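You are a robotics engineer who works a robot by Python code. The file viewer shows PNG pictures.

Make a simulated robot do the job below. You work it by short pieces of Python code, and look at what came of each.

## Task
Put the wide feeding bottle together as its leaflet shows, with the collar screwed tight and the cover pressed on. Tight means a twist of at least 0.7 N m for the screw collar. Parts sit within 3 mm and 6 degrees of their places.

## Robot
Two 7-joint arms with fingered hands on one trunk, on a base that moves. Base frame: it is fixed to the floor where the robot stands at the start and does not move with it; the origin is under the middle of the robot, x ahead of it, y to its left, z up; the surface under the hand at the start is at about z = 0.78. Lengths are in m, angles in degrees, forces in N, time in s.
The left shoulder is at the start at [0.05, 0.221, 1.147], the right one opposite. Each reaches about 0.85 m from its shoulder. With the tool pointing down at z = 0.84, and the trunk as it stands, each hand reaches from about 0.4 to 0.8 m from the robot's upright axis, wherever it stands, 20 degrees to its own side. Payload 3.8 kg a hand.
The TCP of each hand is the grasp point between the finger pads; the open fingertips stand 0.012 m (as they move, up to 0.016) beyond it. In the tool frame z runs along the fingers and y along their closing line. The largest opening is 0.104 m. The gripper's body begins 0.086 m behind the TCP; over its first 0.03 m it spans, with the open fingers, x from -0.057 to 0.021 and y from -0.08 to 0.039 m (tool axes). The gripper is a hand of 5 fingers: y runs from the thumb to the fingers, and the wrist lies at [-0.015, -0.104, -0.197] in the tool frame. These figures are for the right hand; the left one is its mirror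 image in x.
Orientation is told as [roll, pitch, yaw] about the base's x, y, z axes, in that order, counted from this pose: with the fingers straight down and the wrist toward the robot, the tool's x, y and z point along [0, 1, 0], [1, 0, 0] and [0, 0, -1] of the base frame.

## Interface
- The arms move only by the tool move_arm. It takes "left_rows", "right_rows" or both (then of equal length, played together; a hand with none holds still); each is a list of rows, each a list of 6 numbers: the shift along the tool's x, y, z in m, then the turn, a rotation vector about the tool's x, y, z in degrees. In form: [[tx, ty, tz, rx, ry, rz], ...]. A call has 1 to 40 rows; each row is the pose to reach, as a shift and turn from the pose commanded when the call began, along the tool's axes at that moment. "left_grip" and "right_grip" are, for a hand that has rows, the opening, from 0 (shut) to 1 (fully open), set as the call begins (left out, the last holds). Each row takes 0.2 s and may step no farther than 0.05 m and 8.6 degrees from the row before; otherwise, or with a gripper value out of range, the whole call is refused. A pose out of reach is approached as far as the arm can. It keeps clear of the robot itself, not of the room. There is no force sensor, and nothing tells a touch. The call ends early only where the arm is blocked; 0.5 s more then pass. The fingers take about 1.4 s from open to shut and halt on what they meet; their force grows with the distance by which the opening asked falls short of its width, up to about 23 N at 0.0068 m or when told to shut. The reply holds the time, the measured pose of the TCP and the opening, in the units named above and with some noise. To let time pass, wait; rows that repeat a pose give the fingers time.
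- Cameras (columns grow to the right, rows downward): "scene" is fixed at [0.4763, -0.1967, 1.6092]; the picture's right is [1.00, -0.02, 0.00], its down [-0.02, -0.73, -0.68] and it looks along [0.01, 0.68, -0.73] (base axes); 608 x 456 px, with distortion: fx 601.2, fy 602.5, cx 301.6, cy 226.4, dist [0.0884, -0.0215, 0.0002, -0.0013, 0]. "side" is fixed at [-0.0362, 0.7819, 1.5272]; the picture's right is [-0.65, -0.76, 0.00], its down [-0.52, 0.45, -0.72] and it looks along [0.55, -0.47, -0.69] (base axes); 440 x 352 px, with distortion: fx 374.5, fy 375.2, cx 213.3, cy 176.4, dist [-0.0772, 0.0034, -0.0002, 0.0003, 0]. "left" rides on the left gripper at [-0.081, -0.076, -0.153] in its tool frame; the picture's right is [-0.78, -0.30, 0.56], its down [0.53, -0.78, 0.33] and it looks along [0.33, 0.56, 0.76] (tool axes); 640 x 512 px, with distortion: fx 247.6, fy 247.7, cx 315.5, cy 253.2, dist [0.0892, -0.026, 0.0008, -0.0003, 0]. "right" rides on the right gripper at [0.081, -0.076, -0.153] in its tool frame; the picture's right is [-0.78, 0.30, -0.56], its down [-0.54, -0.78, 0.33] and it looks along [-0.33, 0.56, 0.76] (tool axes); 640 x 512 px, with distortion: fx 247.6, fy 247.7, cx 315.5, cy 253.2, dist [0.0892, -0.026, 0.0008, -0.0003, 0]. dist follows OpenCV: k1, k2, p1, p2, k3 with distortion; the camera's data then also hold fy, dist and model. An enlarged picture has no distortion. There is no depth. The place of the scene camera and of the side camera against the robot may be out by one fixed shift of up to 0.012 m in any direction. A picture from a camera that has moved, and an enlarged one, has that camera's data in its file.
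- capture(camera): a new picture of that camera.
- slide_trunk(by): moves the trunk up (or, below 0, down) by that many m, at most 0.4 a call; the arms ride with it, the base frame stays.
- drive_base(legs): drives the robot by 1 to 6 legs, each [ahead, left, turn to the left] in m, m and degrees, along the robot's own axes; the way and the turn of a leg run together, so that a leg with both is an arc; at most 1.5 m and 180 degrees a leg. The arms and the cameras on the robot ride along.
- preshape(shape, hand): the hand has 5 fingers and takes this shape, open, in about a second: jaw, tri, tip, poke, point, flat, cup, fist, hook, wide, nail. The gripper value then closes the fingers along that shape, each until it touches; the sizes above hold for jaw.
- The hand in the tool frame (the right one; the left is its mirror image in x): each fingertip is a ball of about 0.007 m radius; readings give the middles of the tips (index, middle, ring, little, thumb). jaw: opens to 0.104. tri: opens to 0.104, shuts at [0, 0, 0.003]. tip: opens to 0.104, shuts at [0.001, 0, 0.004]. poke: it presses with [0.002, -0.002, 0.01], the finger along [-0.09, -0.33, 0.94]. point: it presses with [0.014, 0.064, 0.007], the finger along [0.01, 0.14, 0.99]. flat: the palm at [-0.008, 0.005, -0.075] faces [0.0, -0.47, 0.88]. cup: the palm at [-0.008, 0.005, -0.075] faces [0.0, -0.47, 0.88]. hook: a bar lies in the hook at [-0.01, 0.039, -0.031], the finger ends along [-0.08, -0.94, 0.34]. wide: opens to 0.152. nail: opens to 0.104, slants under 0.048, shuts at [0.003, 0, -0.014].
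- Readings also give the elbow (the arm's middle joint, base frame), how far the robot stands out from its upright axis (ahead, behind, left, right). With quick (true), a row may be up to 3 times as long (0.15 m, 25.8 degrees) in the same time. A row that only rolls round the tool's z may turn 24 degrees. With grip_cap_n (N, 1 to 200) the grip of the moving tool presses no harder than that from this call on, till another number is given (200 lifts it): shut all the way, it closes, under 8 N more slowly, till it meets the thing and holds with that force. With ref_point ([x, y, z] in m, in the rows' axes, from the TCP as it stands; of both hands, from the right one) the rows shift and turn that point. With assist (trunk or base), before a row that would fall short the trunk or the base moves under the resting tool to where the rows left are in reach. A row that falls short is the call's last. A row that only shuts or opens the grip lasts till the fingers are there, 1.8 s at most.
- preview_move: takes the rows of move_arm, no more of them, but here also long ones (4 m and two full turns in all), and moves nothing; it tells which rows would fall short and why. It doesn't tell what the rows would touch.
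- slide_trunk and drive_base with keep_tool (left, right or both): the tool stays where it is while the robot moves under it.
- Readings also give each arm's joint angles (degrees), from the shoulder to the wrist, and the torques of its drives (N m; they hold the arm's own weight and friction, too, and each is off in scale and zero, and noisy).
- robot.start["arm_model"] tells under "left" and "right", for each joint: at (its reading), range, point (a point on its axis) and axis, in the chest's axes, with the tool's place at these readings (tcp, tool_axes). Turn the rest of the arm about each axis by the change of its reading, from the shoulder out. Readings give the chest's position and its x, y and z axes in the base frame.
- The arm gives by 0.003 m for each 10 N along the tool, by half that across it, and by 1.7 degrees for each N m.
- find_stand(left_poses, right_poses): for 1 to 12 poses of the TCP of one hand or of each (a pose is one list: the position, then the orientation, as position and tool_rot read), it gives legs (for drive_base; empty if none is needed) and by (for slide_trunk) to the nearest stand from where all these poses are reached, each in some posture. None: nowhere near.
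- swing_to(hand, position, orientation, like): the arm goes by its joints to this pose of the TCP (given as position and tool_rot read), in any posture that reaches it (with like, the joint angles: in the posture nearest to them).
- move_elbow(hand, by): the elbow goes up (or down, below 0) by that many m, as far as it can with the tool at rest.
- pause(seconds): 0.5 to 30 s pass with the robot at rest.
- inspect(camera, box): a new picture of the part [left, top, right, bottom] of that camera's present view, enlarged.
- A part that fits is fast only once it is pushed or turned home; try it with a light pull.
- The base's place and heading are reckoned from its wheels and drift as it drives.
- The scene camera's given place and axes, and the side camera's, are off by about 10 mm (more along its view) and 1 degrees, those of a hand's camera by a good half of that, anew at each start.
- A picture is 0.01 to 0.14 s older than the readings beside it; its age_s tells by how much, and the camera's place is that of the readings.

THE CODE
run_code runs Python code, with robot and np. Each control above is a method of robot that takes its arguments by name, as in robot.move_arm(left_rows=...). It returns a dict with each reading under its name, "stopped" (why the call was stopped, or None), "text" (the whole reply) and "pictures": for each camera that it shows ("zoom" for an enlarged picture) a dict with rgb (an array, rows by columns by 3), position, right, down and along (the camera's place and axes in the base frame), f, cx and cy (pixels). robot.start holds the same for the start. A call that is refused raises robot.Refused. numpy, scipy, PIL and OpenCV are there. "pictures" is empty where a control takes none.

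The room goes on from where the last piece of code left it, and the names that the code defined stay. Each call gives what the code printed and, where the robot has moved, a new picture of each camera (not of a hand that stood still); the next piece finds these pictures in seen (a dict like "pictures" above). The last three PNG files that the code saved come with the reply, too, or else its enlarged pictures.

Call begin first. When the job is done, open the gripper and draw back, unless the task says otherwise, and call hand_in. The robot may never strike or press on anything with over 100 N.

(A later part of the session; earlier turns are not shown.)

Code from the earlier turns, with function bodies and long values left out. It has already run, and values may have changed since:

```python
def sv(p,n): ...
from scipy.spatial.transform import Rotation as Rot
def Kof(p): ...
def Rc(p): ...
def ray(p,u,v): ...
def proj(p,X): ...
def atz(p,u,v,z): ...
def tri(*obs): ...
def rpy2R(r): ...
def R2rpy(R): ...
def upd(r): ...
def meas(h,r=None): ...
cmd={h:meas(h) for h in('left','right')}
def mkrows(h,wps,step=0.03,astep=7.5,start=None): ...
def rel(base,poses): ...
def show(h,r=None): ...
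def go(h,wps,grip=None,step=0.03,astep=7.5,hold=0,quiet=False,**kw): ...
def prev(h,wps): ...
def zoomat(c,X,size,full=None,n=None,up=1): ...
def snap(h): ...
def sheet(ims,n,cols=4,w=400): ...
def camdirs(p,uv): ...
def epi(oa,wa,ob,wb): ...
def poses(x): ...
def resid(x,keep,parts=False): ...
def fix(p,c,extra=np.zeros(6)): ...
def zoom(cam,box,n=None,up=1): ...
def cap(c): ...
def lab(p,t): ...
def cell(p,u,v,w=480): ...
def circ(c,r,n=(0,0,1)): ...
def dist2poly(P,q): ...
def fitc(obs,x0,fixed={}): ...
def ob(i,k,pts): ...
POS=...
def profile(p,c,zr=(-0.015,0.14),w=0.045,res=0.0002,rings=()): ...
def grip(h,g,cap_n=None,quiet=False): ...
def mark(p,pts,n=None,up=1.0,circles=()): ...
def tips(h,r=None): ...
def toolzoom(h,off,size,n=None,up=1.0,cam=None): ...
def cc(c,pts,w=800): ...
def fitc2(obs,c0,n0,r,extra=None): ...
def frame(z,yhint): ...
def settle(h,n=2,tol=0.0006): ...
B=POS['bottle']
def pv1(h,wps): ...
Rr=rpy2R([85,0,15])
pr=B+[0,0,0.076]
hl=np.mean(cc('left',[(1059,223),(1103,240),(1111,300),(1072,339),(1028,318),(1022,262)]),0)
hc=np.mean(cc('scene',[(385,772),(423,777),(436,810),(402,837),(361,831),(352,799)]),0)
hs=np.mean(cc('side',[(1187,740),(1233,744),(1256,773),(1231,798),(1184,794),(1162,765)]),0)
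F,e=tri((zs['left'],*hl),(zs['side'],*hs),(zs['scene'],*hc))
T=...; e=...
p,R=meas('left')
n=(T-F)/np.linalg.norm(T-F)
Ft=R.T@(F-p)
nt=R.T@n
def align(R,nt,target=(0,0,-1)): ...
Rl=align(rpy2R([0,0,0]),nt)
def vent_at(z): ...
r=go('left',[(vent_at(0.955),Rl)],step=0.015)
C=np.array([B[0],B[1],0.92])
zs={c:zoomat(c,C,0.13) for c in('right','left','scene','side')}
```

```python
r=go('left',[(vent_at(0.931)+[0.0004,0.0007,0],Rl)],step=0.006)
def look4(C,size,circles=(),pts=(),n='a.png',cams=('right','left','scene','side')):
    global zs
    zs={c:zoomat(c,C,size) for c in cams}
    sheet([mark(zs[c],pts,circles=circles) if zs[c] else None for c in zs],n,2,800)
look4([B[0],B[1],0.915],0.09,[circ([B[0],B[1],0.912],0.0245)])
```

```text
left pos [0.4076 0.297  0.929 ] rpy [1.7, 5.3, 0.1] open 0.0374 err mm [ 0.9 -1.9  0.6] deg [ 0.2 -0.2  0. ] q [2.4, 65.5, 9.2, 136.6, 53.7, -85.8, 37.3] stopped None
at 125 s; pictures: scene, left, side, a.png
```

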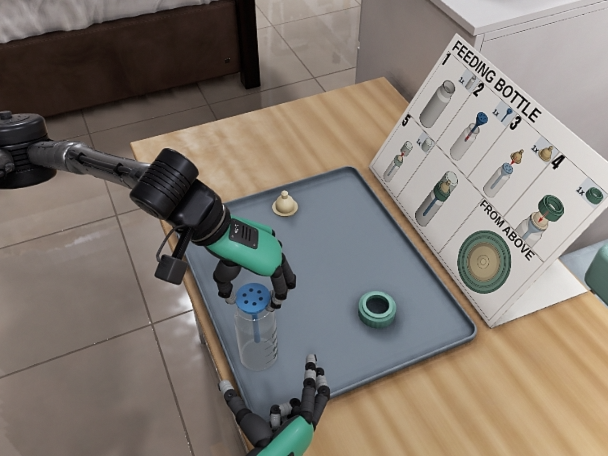

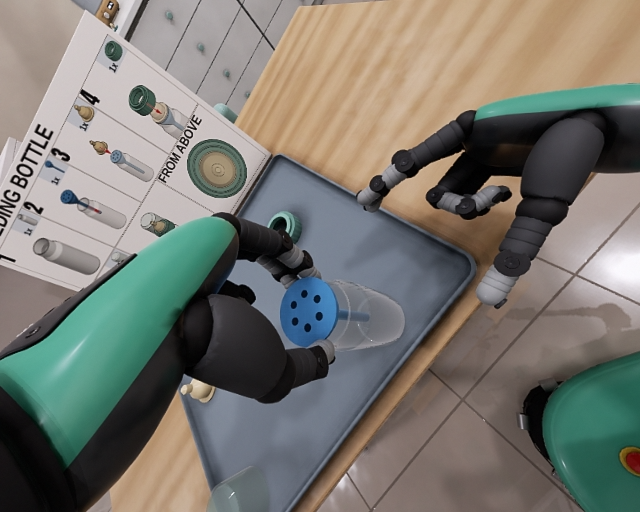

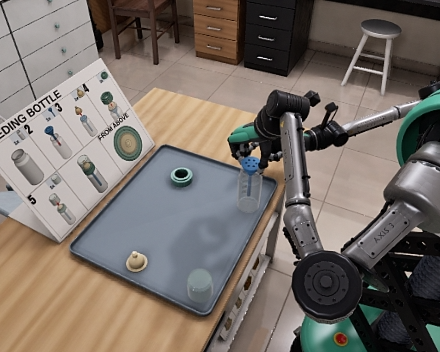

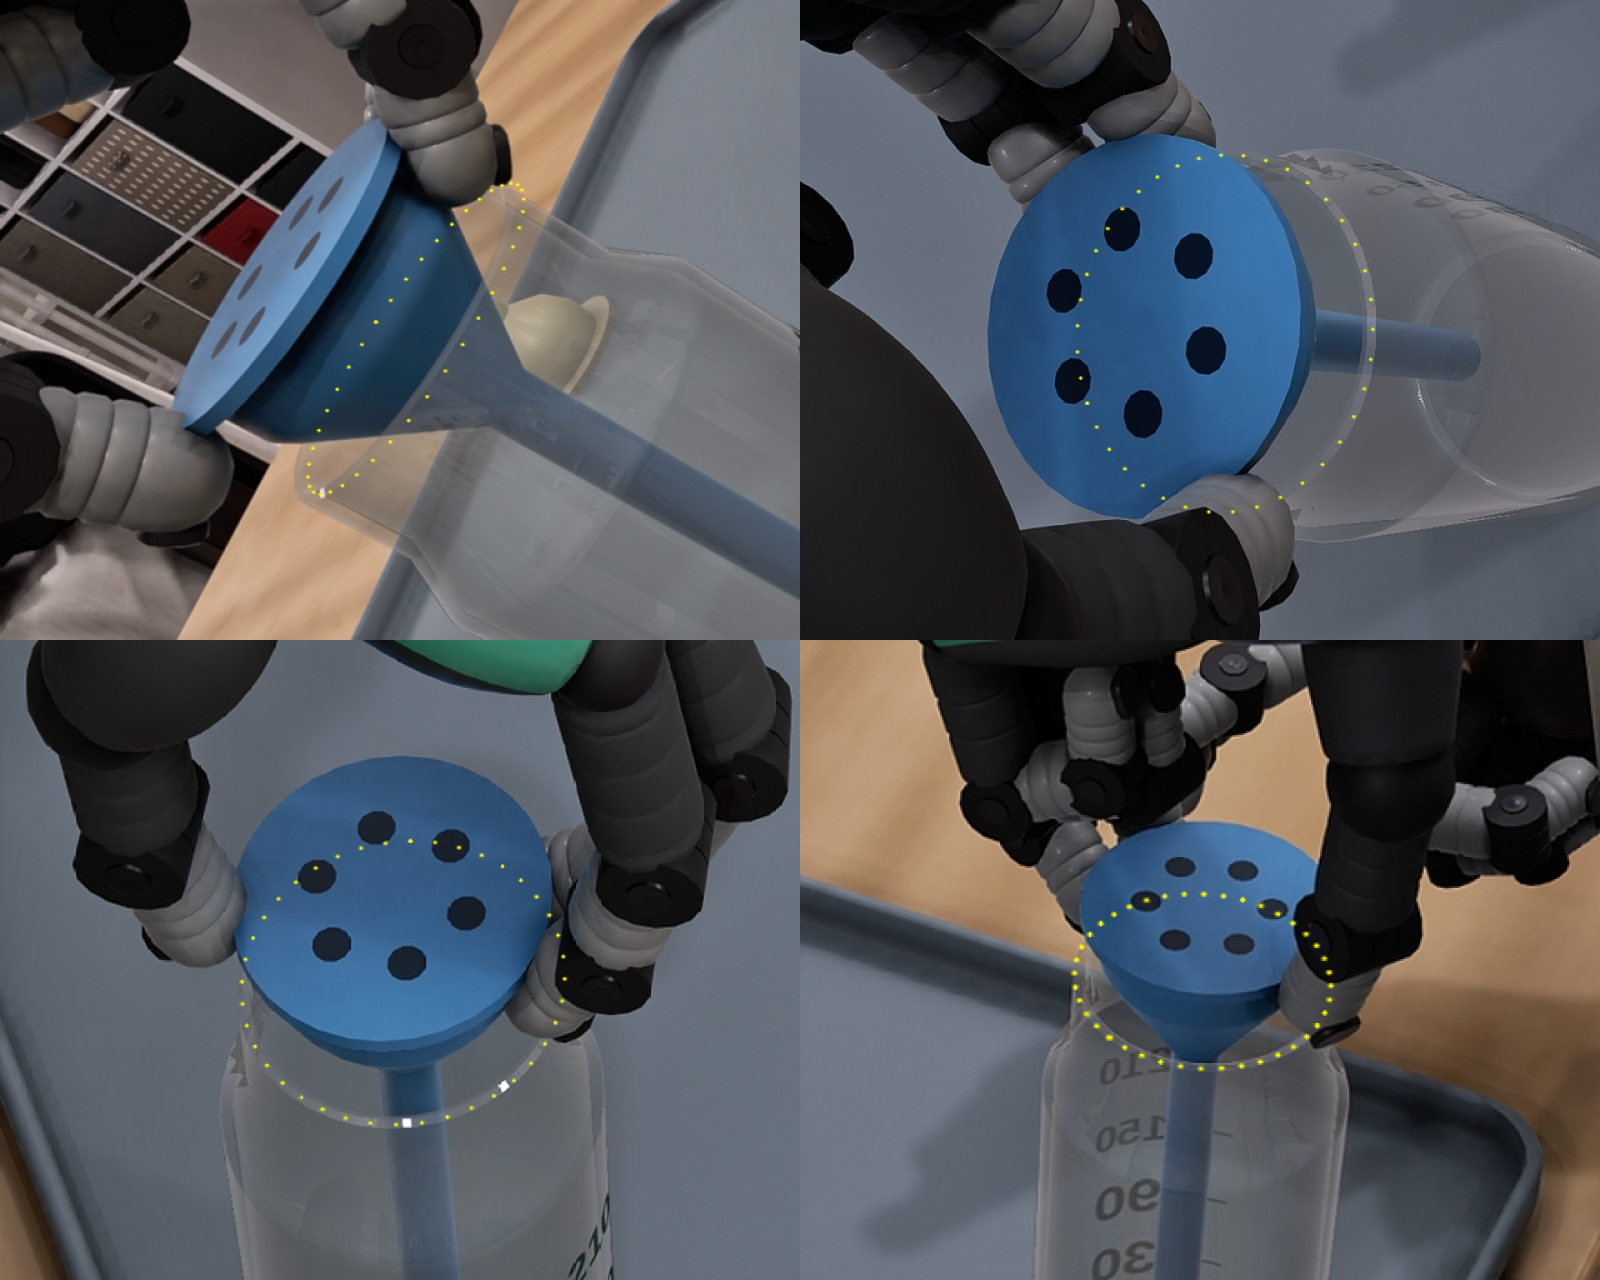

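```python
r=go('left',[(vent_at(0.9285)+[0.0,0.001,0],Rl)],step=0.006)
for g in (0.40,0.44,0.48,0.53,0.62): grip('left',g)
look4([B[0],B[1],0.90],0.11,[circ([B[0],B[1],0.9145],0.0245)])
```

```text
left pos [0.4062 0.2972 0.9265] rpy [1.7, 5.3, 0.1] open 0.0386 err mm [-0.1 -2.   0.6] deg [ 0.2 -0.2  0. ] q [1.6, 65.3, 9.5, 136.7, 53.3, -85.6, 37.2] stopped None
left g 0.4 open 0.041 [[-8.4, 27.6, 3.7], [9.1, 26.7, 3.7], [24.2, -4.1, -66.0], [37.1, -6.4, -70.6], [-0.5, -29.8, 3.9]] None
left g 0.44 open 0.0451 [[-9.4, 28.9, 3.9], [8.6, 29.3, 4.4], [24.2, -4.1, -66.0], [37.1, -6.4, -70.6], [0.3, -31.5, 2.9]] None
left g 0.48 open 0.049 [[-9.1, 30.6, 3.7], [9.6, 30.9, 4.2], [24.7, -5.1, -62.0], [37.2, -6.5, -68.9], [0.7, -33.4, 2.8]] None
left g 0.53 open 0.0551 [[-8.8, 35.1, 4.2], [8.5, 34.3, 4.3], [25.4, -6.8, -55.6], [35.4, -7.9, -62.4], [-0.4, -36.1, 4.1]] None
left g 0.62 open 0.0626 [[-8.6, 39.4, 3.9], [8.2, 38.9, 4.9], [25.4, -6.8, -55.6], [35.4, -7.9, -62.4], [1.4, -39.0, 2.3]] None
at 136 s; pictures: scene, left, side, a.png
```

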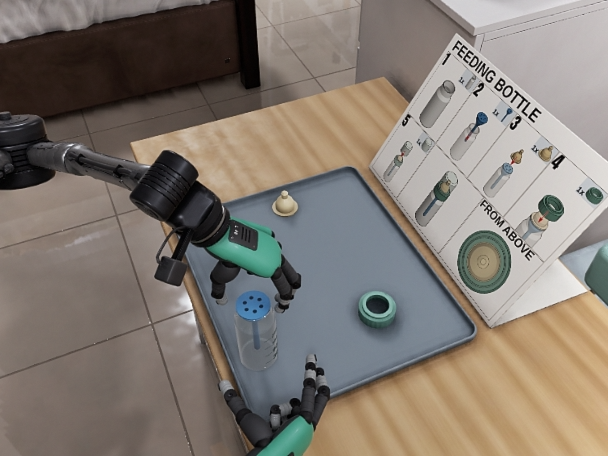

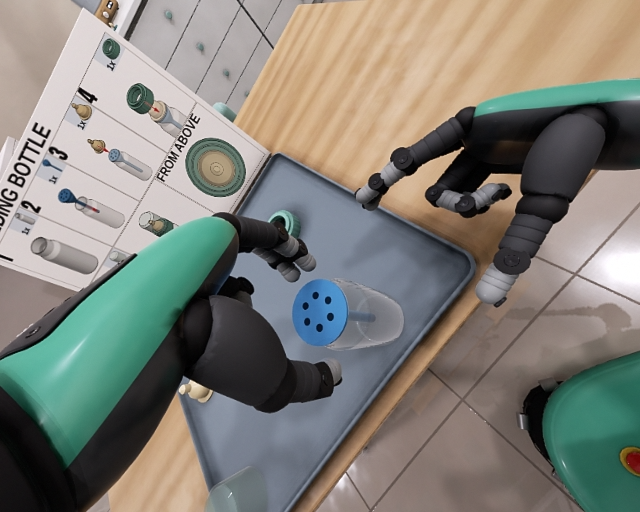

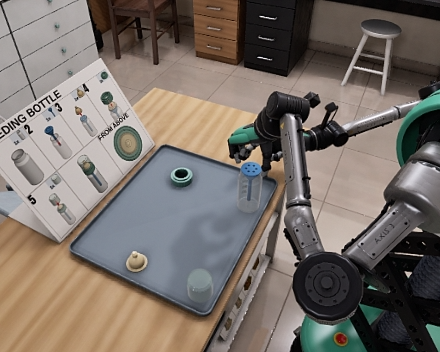

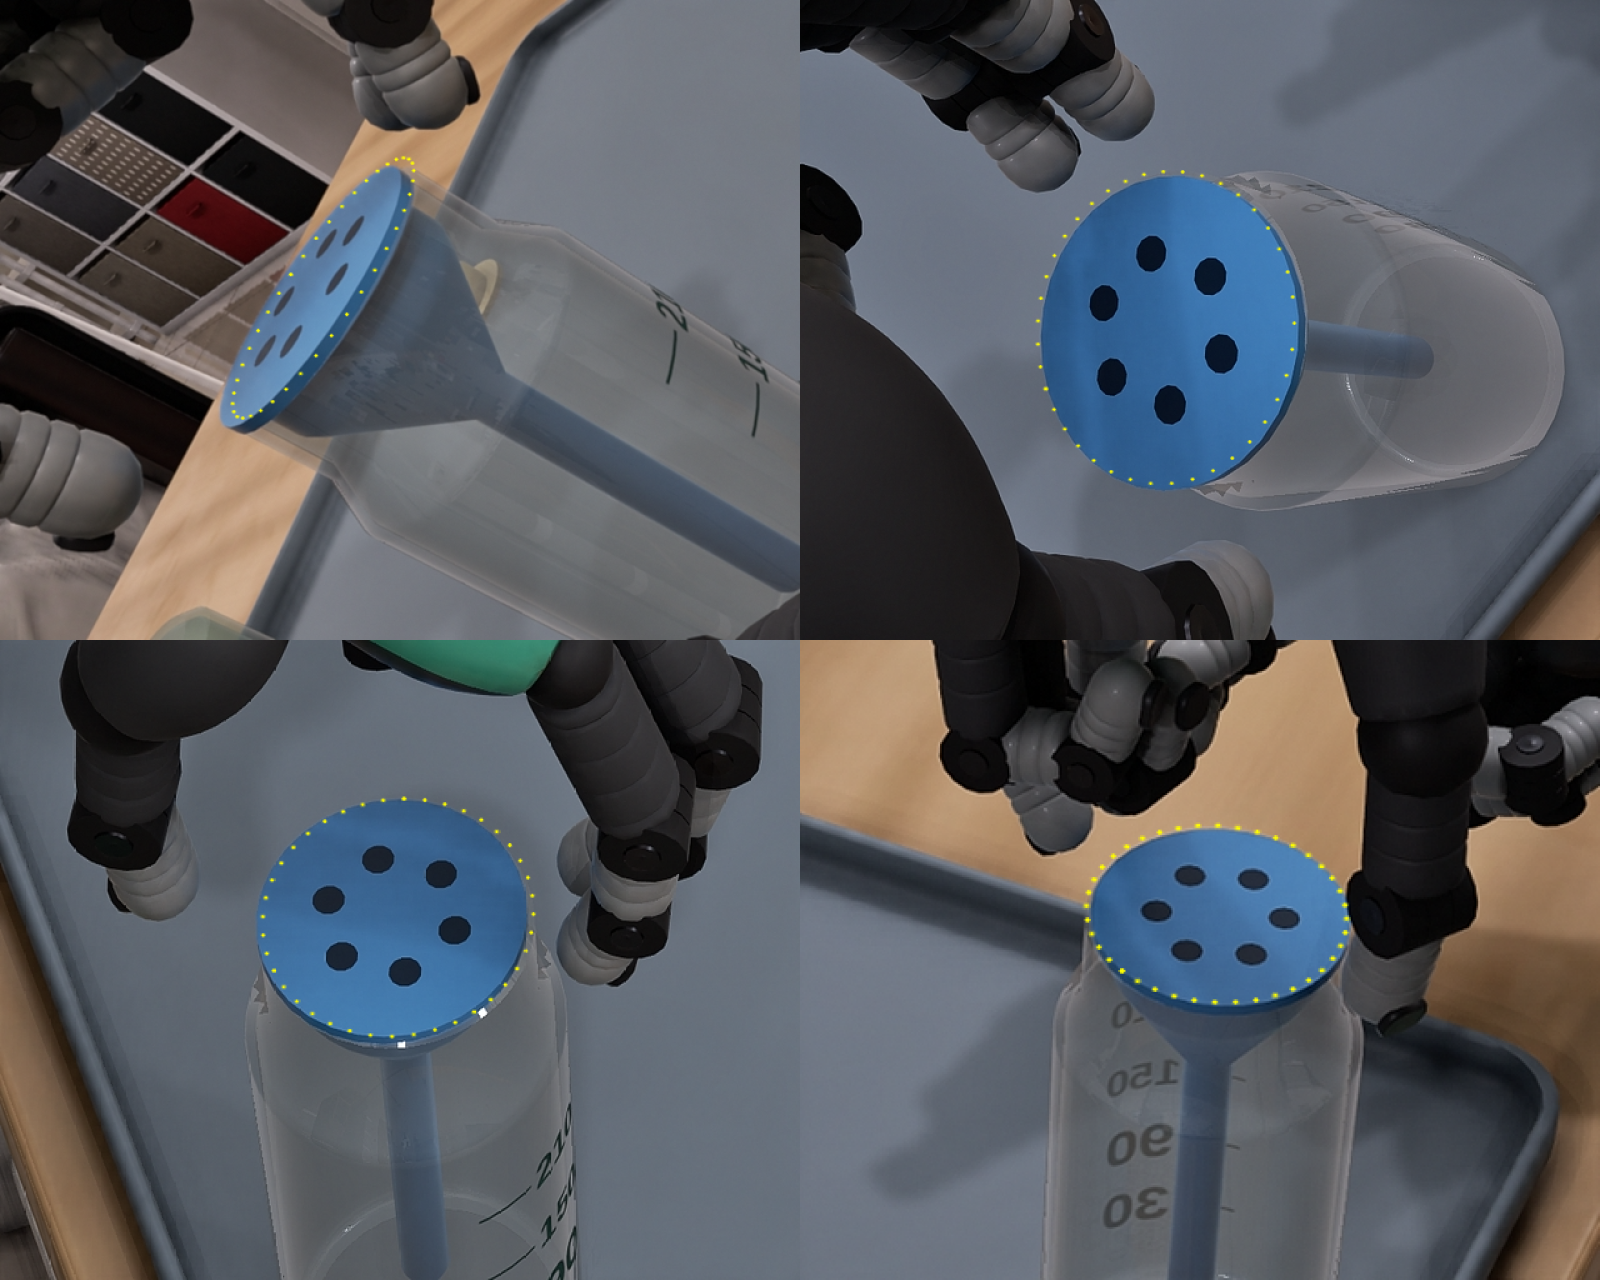

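```python
p,R=cmd['left']
r=go('left',[(p+[0,0,0.05],R)],step=0.02)
Rt=rpy2R([0,0,10]); pt=POS['teat']+[0,0,0.0155]
print(pv1('left',[([0.44,0.5,0.97],Rt),(pt+[0,0,0.06],Rt),(pt,Rt)]))
r=go('left',[([0.44,0.5,0.97],Rt),(pt+[0,0,0.06],Rt)],grip=0.52); print(r['left_elbow'])
look4(POS['teat']+[0,0,0.03],0.11,[circ(POS['teat']+[0,0,0.0027],0.0246)],[POS['teat']+[0,0,0.0415]])
```

```text
left pos [0.4057 0.2986 0.9762] rpy [1.7, 5.3, 0.1] open 0.0627 err mm [-0.6 -0.6  0.3] deg [ 0.2 -0.2  0. ] q [10.9, 68.8, 9.6, 136.5, 61.5, -90.9, 38.4] stopped None
every row is in reach
left pos [0.4462 0.6166 0.8594] rpy [-0.1, 0.0, 9.7] open 0.0538 err mm [ 0.2 -1.  -0.1] deg [-0.1 -0.  -0.3] q [-0.8, 54.7, 31.1, 85.0, 60.3, -67.7, -13.1] stopped None
[0.0521, 0.4671, 0.9966]
at 146 s; pictures: scene, left, side, a.png
```

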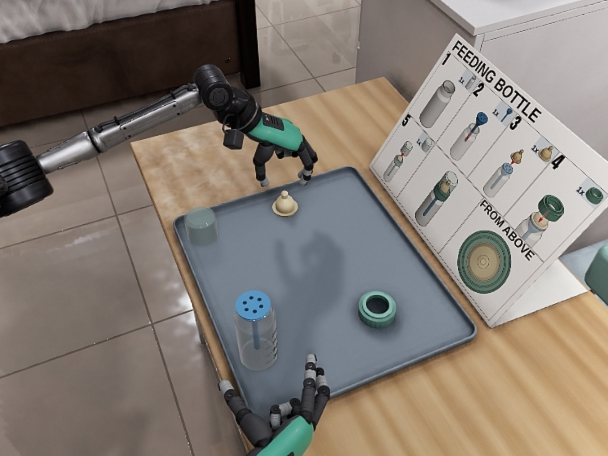

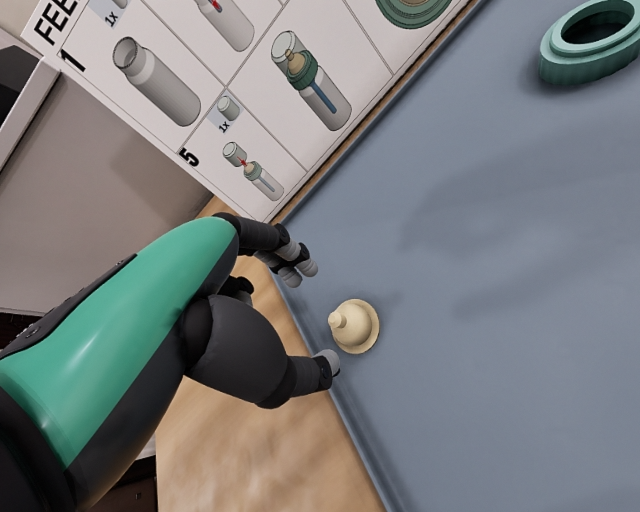

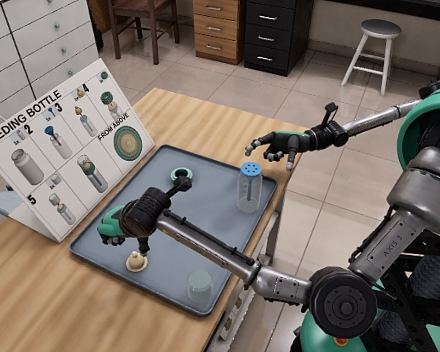

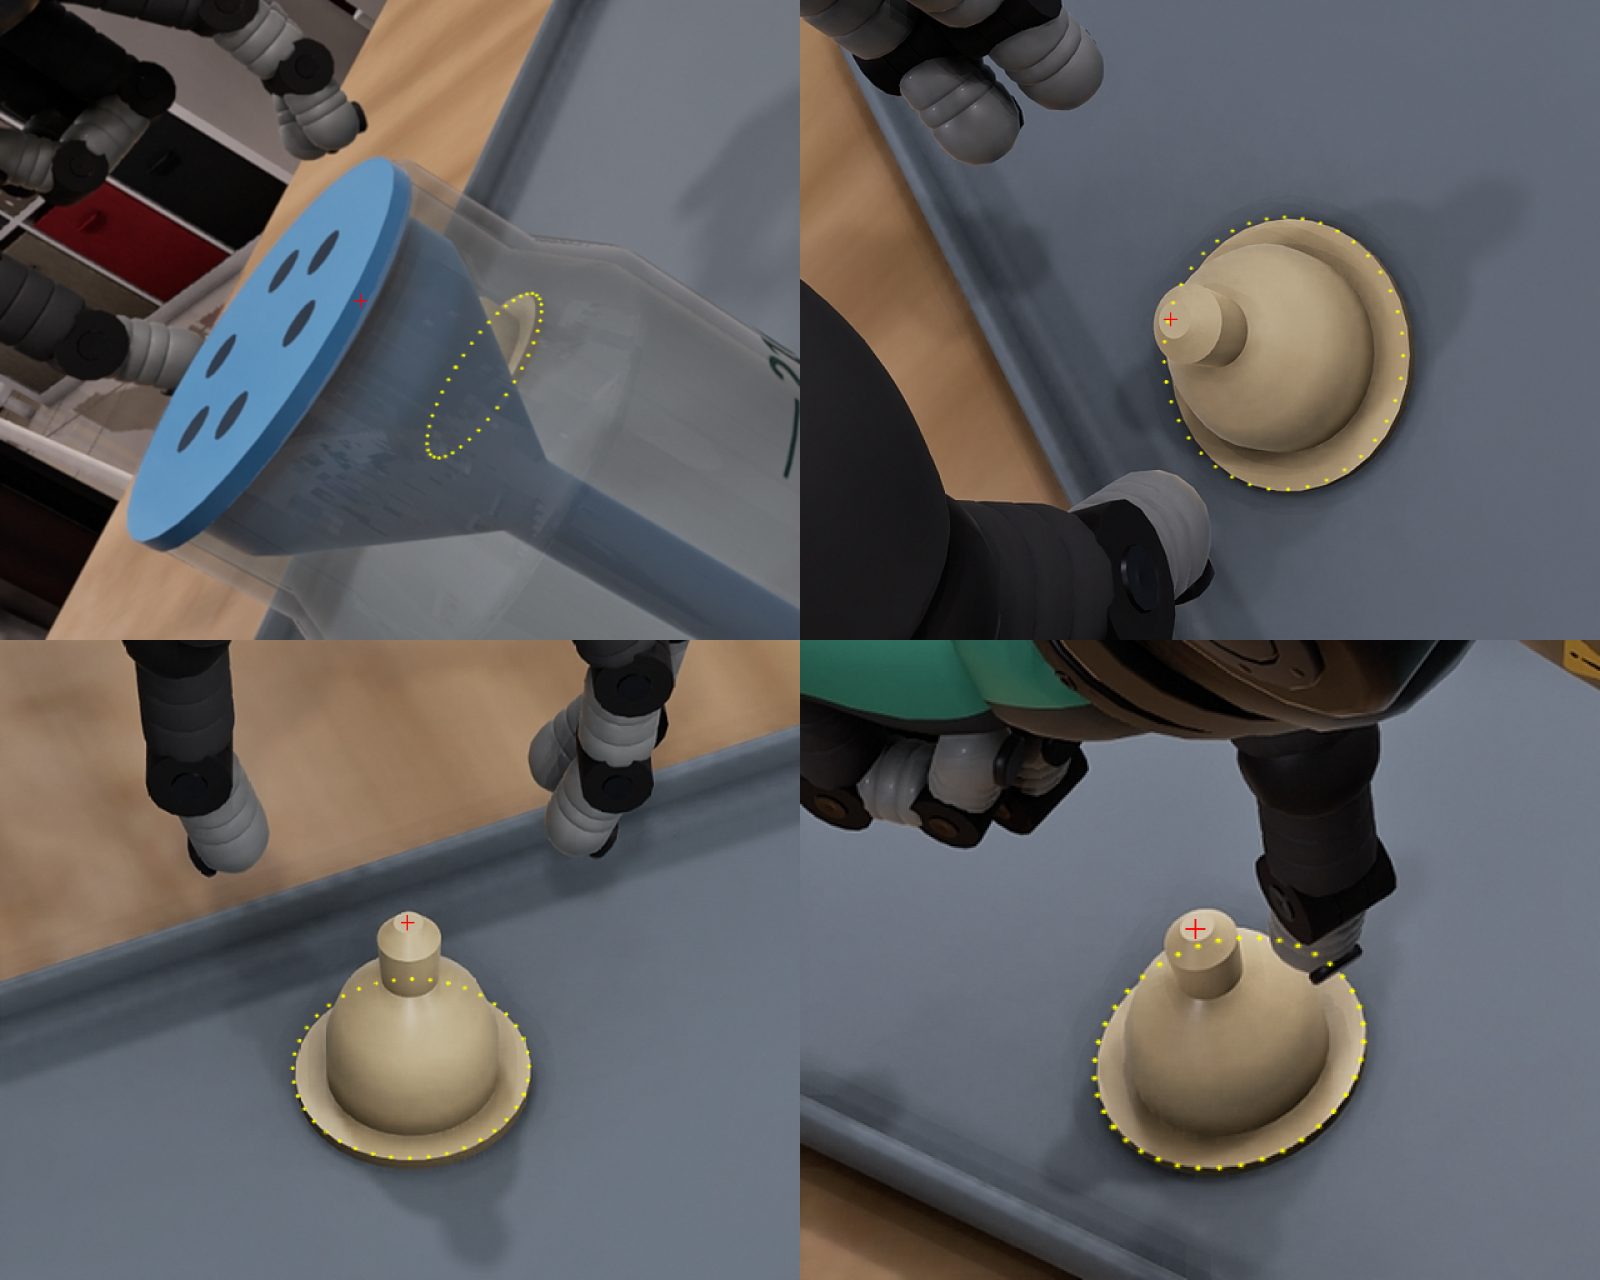

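```python
r=go('left',[(pt+[0,0.001,0],Rt)],step=0.012)
grip('left',0.40)
r=grip('left',0,cap_n=7); r=upd(robot.pause(seconds=0.7)); print(r['left_opening'],r['left_fingertips']);show('left')
look4(POS['teat']+[0,0,0.02],0.09,[circ(POS['teat']+[0,0,0.0027],0.0246)],[POS['teat']+[0,0,0.0415]],cams=('left','scene'))
```

```text
left pos [0.4457 0.6181 0.7994] rpy [0.0, -0.1, 9.9] open 0.0538 err mm [-0.3 -0.5 -0.1] deg [ 0.  -0.1 -0.1] q [0.1, 50.8, 26.8, 79.9, 58.7, -60.8, -17.0] stopped None
left g 0.4 open 0.0408 [[-9.6, 27.3, 4.3], [9.0, 28.1, 5.1], [25.0, -6.4, -54.3], [35.9, -8.6, -62.4], [0.3, -28.3, 2.9]] None
left g 0 open 0.0317 [[-7.9, 22.4, 4.0], [9.1, 22.5, 3.2], [25.0, -7.0, -59.7], [36.0, -7.2, -65.7], [-1.0, -23.2, 2.8]] None
0.0311 [[-0.009, 0.0213, 0.0042], [0.0086, 0.0221, 0.0033], [0.0245, -0.0054, -0.0654], [0.0372, -0.0055, -0.0697], [-0.001, -0.0232, 0.0028]]
left pos [0.4455 0.6179 0.7994] rpy [0.0, -0.1, 9.9] open 0.0311 err mm [-0.5 -0.7 -0.1] deg [ 0.  -0.1 -0.1] q [0.1, 50.8, 26.8, 80.0, 58.7, -60.8, -16.9] stopped None
at 155 s; pictures: scene, left, side, a.png
```

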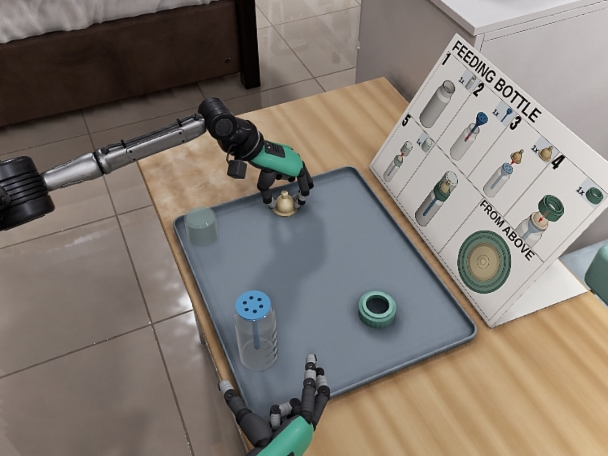

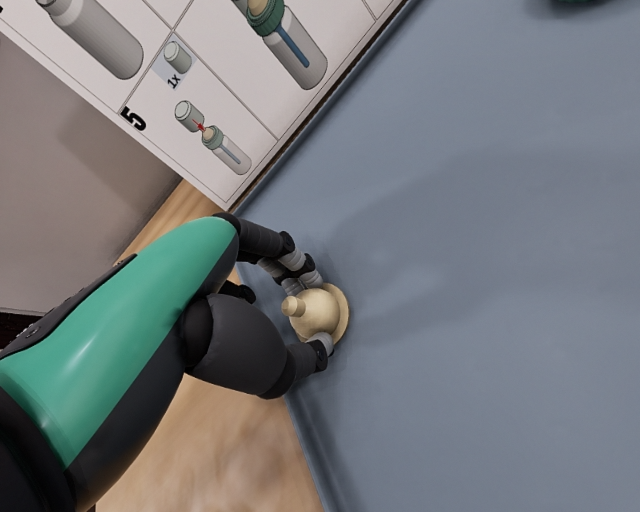

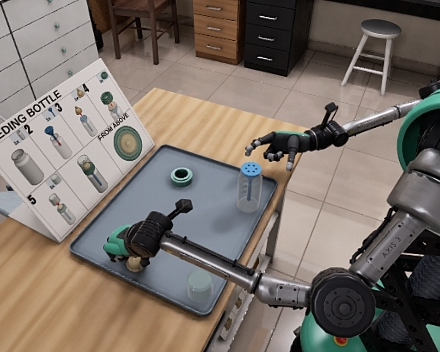

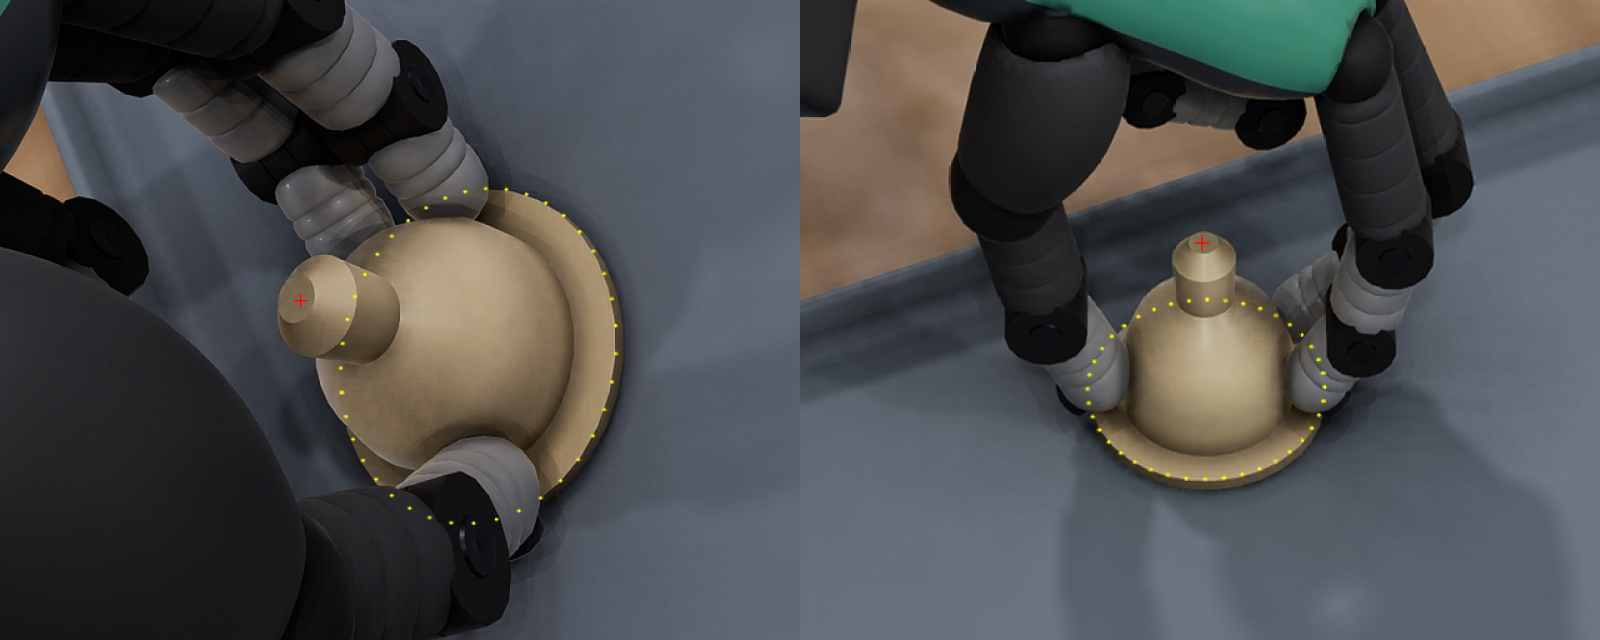

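```python
p0,R0_=meas('left'); Tt=R0_.T@(POS['teat']-p0); print(Tt)
r=go('left',[(pt+[0,0.001,0.04],Rt)],step=0.008)
p,R=meas('left'); c=p+R@Tt; print(r['left_opening'])
look4(c+[0,0,0.02],0.09,[circ(c+[0,0,0.0027],0.0246)],[c+[0,0,0.0415]],cams=('left','scene'))
```

```text
[-0.0004  0.0004  0.0154]
left pos [0.446  0.6178 0.8391] rpy [0.0, -0.2, 9.9] open 0.0316 err mm [ 0.  -0.8 -0.4] deg [ 0.  -0.2 -0.1] q [-0.6, 53.3, 29.9, 83.4, 59.6, -65.5, -14.5] stopped None
0.0316
at 160 s; pictures: scene, left, side, a.png
```

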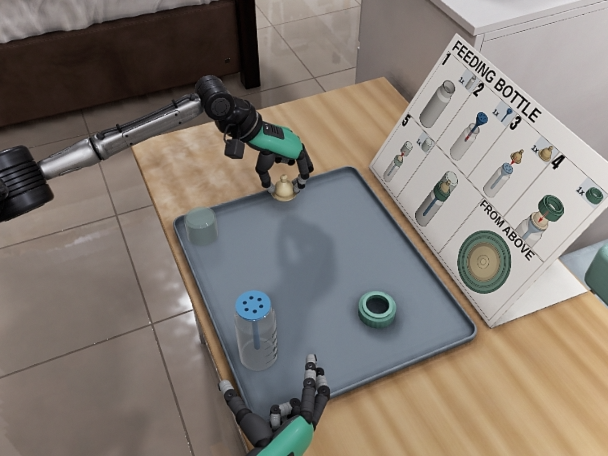

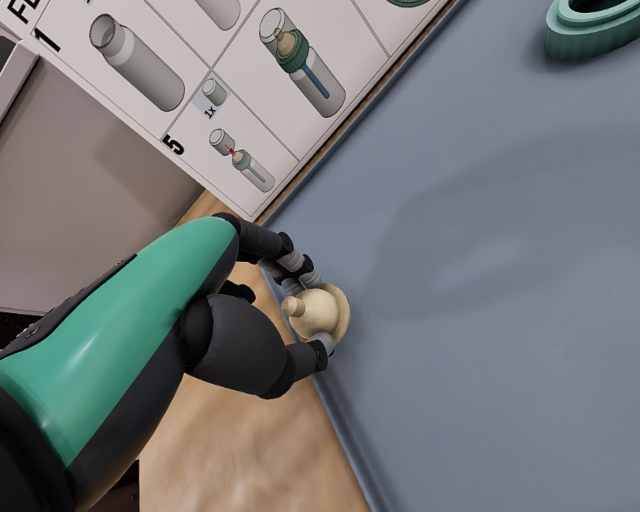

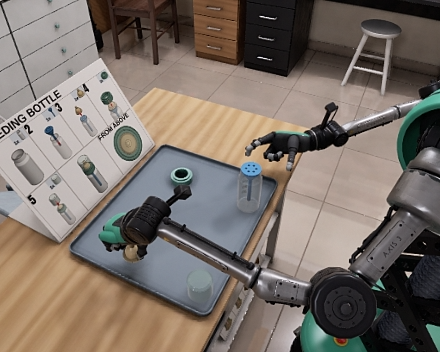

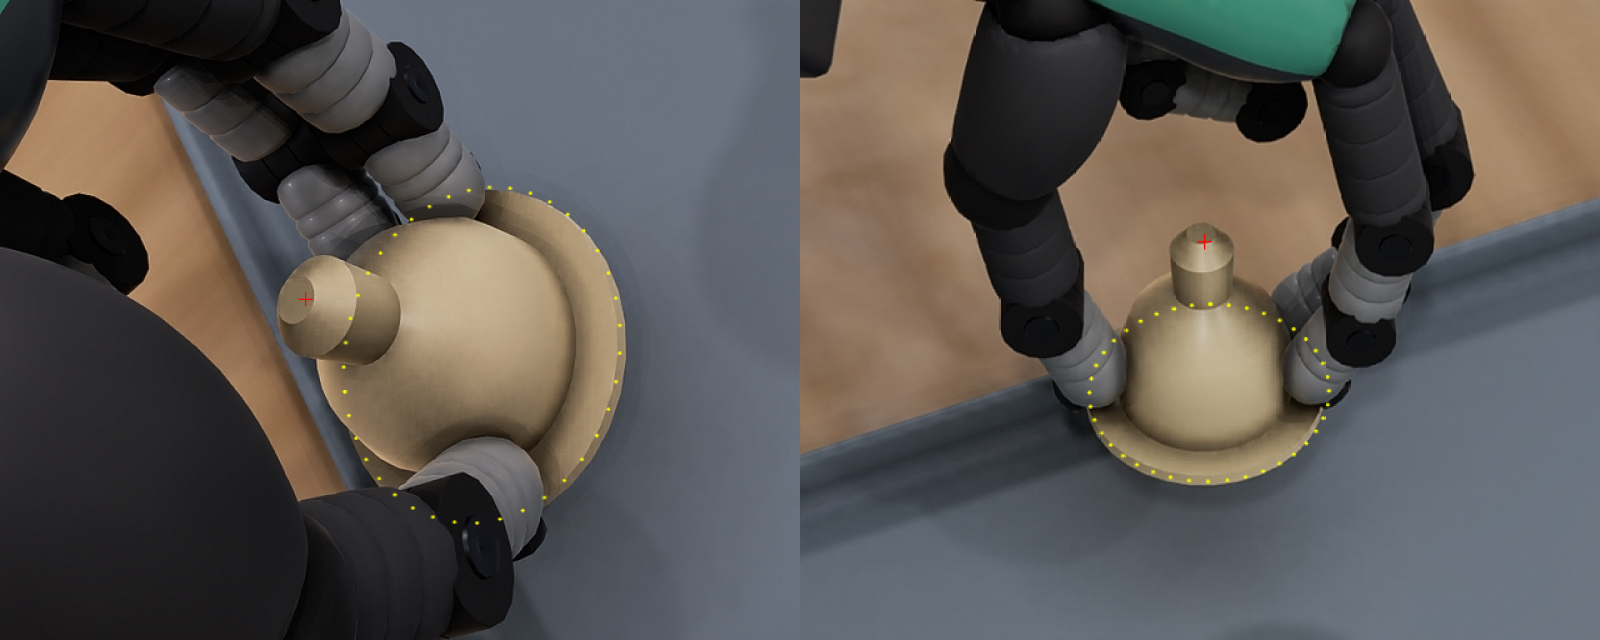

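```python
Rt2=rpy2R([0,0,0])
def teat_at(z,d=(0,0)): return np.array([B[0]+d[0],B[1]+d[1],z])-Rt2@Tt
r=go('left',[([0.44,0.55,0.97],Rt),(teat_at(0.955),Rt2)],step=0.025)
r=go('left',[(teat_at(0.9225,(-0.0003,0.0008)),Rt2)],step=0.008)
p,R=meas('left'); c=p+R@Tt; print(c,r['left_opening'])
look4([B[0],B[1],0.925],0.08,[circ([B[0],B[1],0.9225+0.0027],0.0246),circ([B[0],B[1],0.9145],0.0245)],[[B[0],B[1],0.9225+0.0415]])
```

```text
left pos [0.4082 0.297  0.9691] rpy [0.2, -0.2, 0.2] open 0.0314 err mm [-0.1 -1.2 -1.3] deg [ 0.2 -0.2  0.2] q [1.6, 62.3, 17.5, 140.0, 55.0, -88.1, 36.2] stopped None
left pos [0.4077 0.2977 0.9375] rpy [0.0, -0.1, 0.2] open 0.0314 err mm [-0.3 -1.3 -0.4] deg [ 0.  -0.1  0.2] q [-3.9, 59.3, 16.8, 139.8, 49.7, -84.2, 34.5] stopped None
[0.4081 0.2973 0.9221] 0.0314
at 171 s; pictures: scene, left, side, a.png
```

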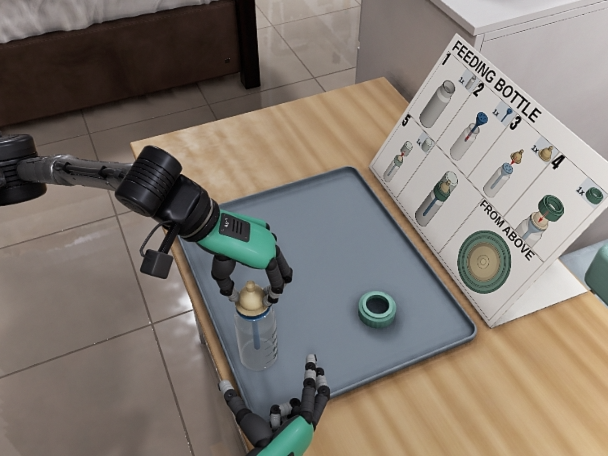

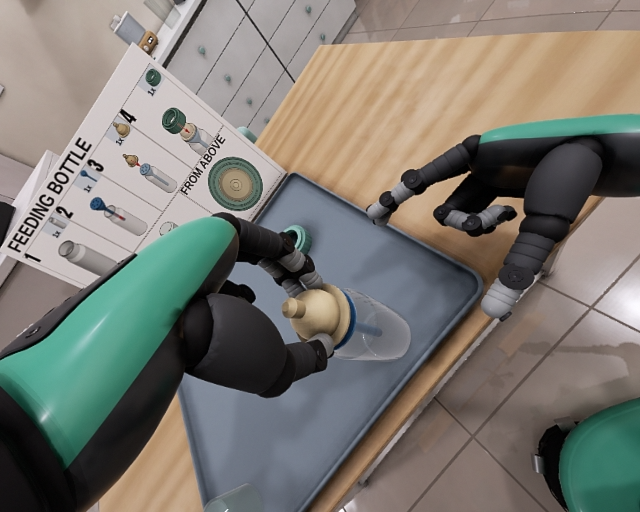

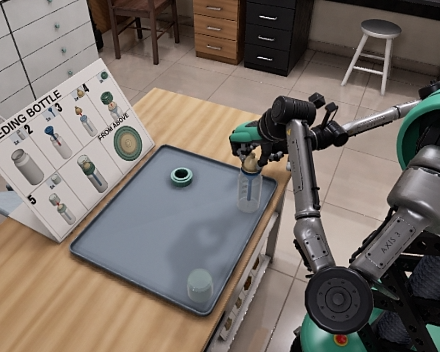

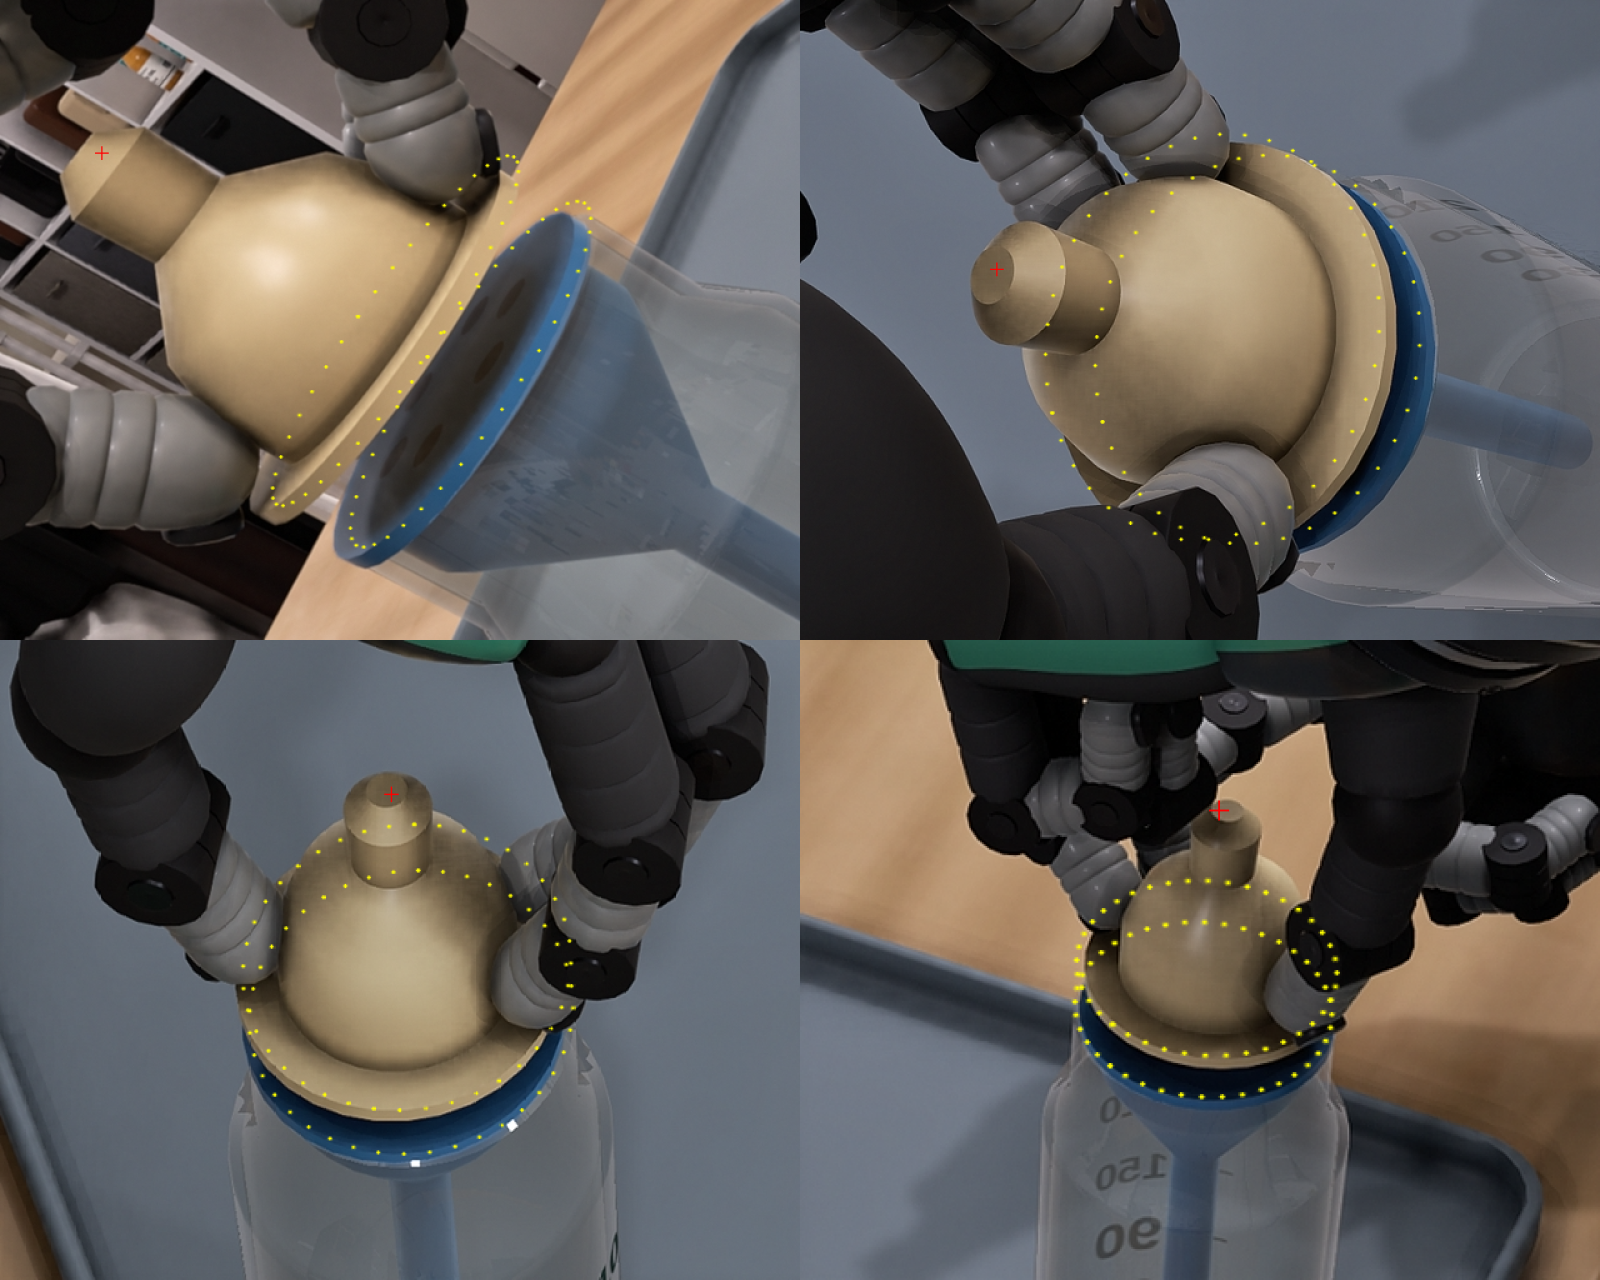

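```python
r=go('left',[(teat_at(0.918,(0.0005,0.0009)),Rt2),(teat_at(0.9142,(0.0005,0.0009)),Rt2)],step=0.003)
look4([B[0],B[1],0.92],0.08,[circ([B[0],B[1],0.9145+0.0027],0.0246)],[[B[0],B[1],0.9145+0.0415]],n='b.png')
for g in (0.35,0.40,0.55): grip('left',g)
look4([B[0],B[1],0.92],0.08,[circ([B[0],B[1],0.9145+0.0027],0.0246)],[[B[0],B[1],0.9145+0.0415]])
```

```text
left pos [0.408  0.2979 0.9306] rpy [0.0, -0.1, 0.2] open 0.0299 err mm [-0.8 -1.2  1. ] deg [ 0.  -0.1  0.2] q [-4.9, 58.7, 16.2, 139.5, 48.4, -83.2, 34.1] stopped None
left g 0.35 open 0.0357 [[-8.9, 25.0, 3.7], [7.8, 24.8, 3.8], [25.7, -6.5, -58.5], [37.1, -8.8, -66.0], [-0.3, -27.6, 3.6]] None
left g 0.4 open 0.0403 [[-9.9, 27.5, 3.6], [9.4, 28.0, 4.1], [25.1, -7.4, -54.8], [37.4, -8.1, -62.1], [-0.4, -28.0, 3.5]] None
left g 0.55 open 0.0553 [[-9.1, 35.6, 3.7], [8.2, 35.7, 3.9], [25.1, -7.4, -54.8], [37.4, -8.1, -62.1], [-0.8, -36.4, 3.4]] None
at 186 s; pictures: scene, left, side, b.png, a.png
```

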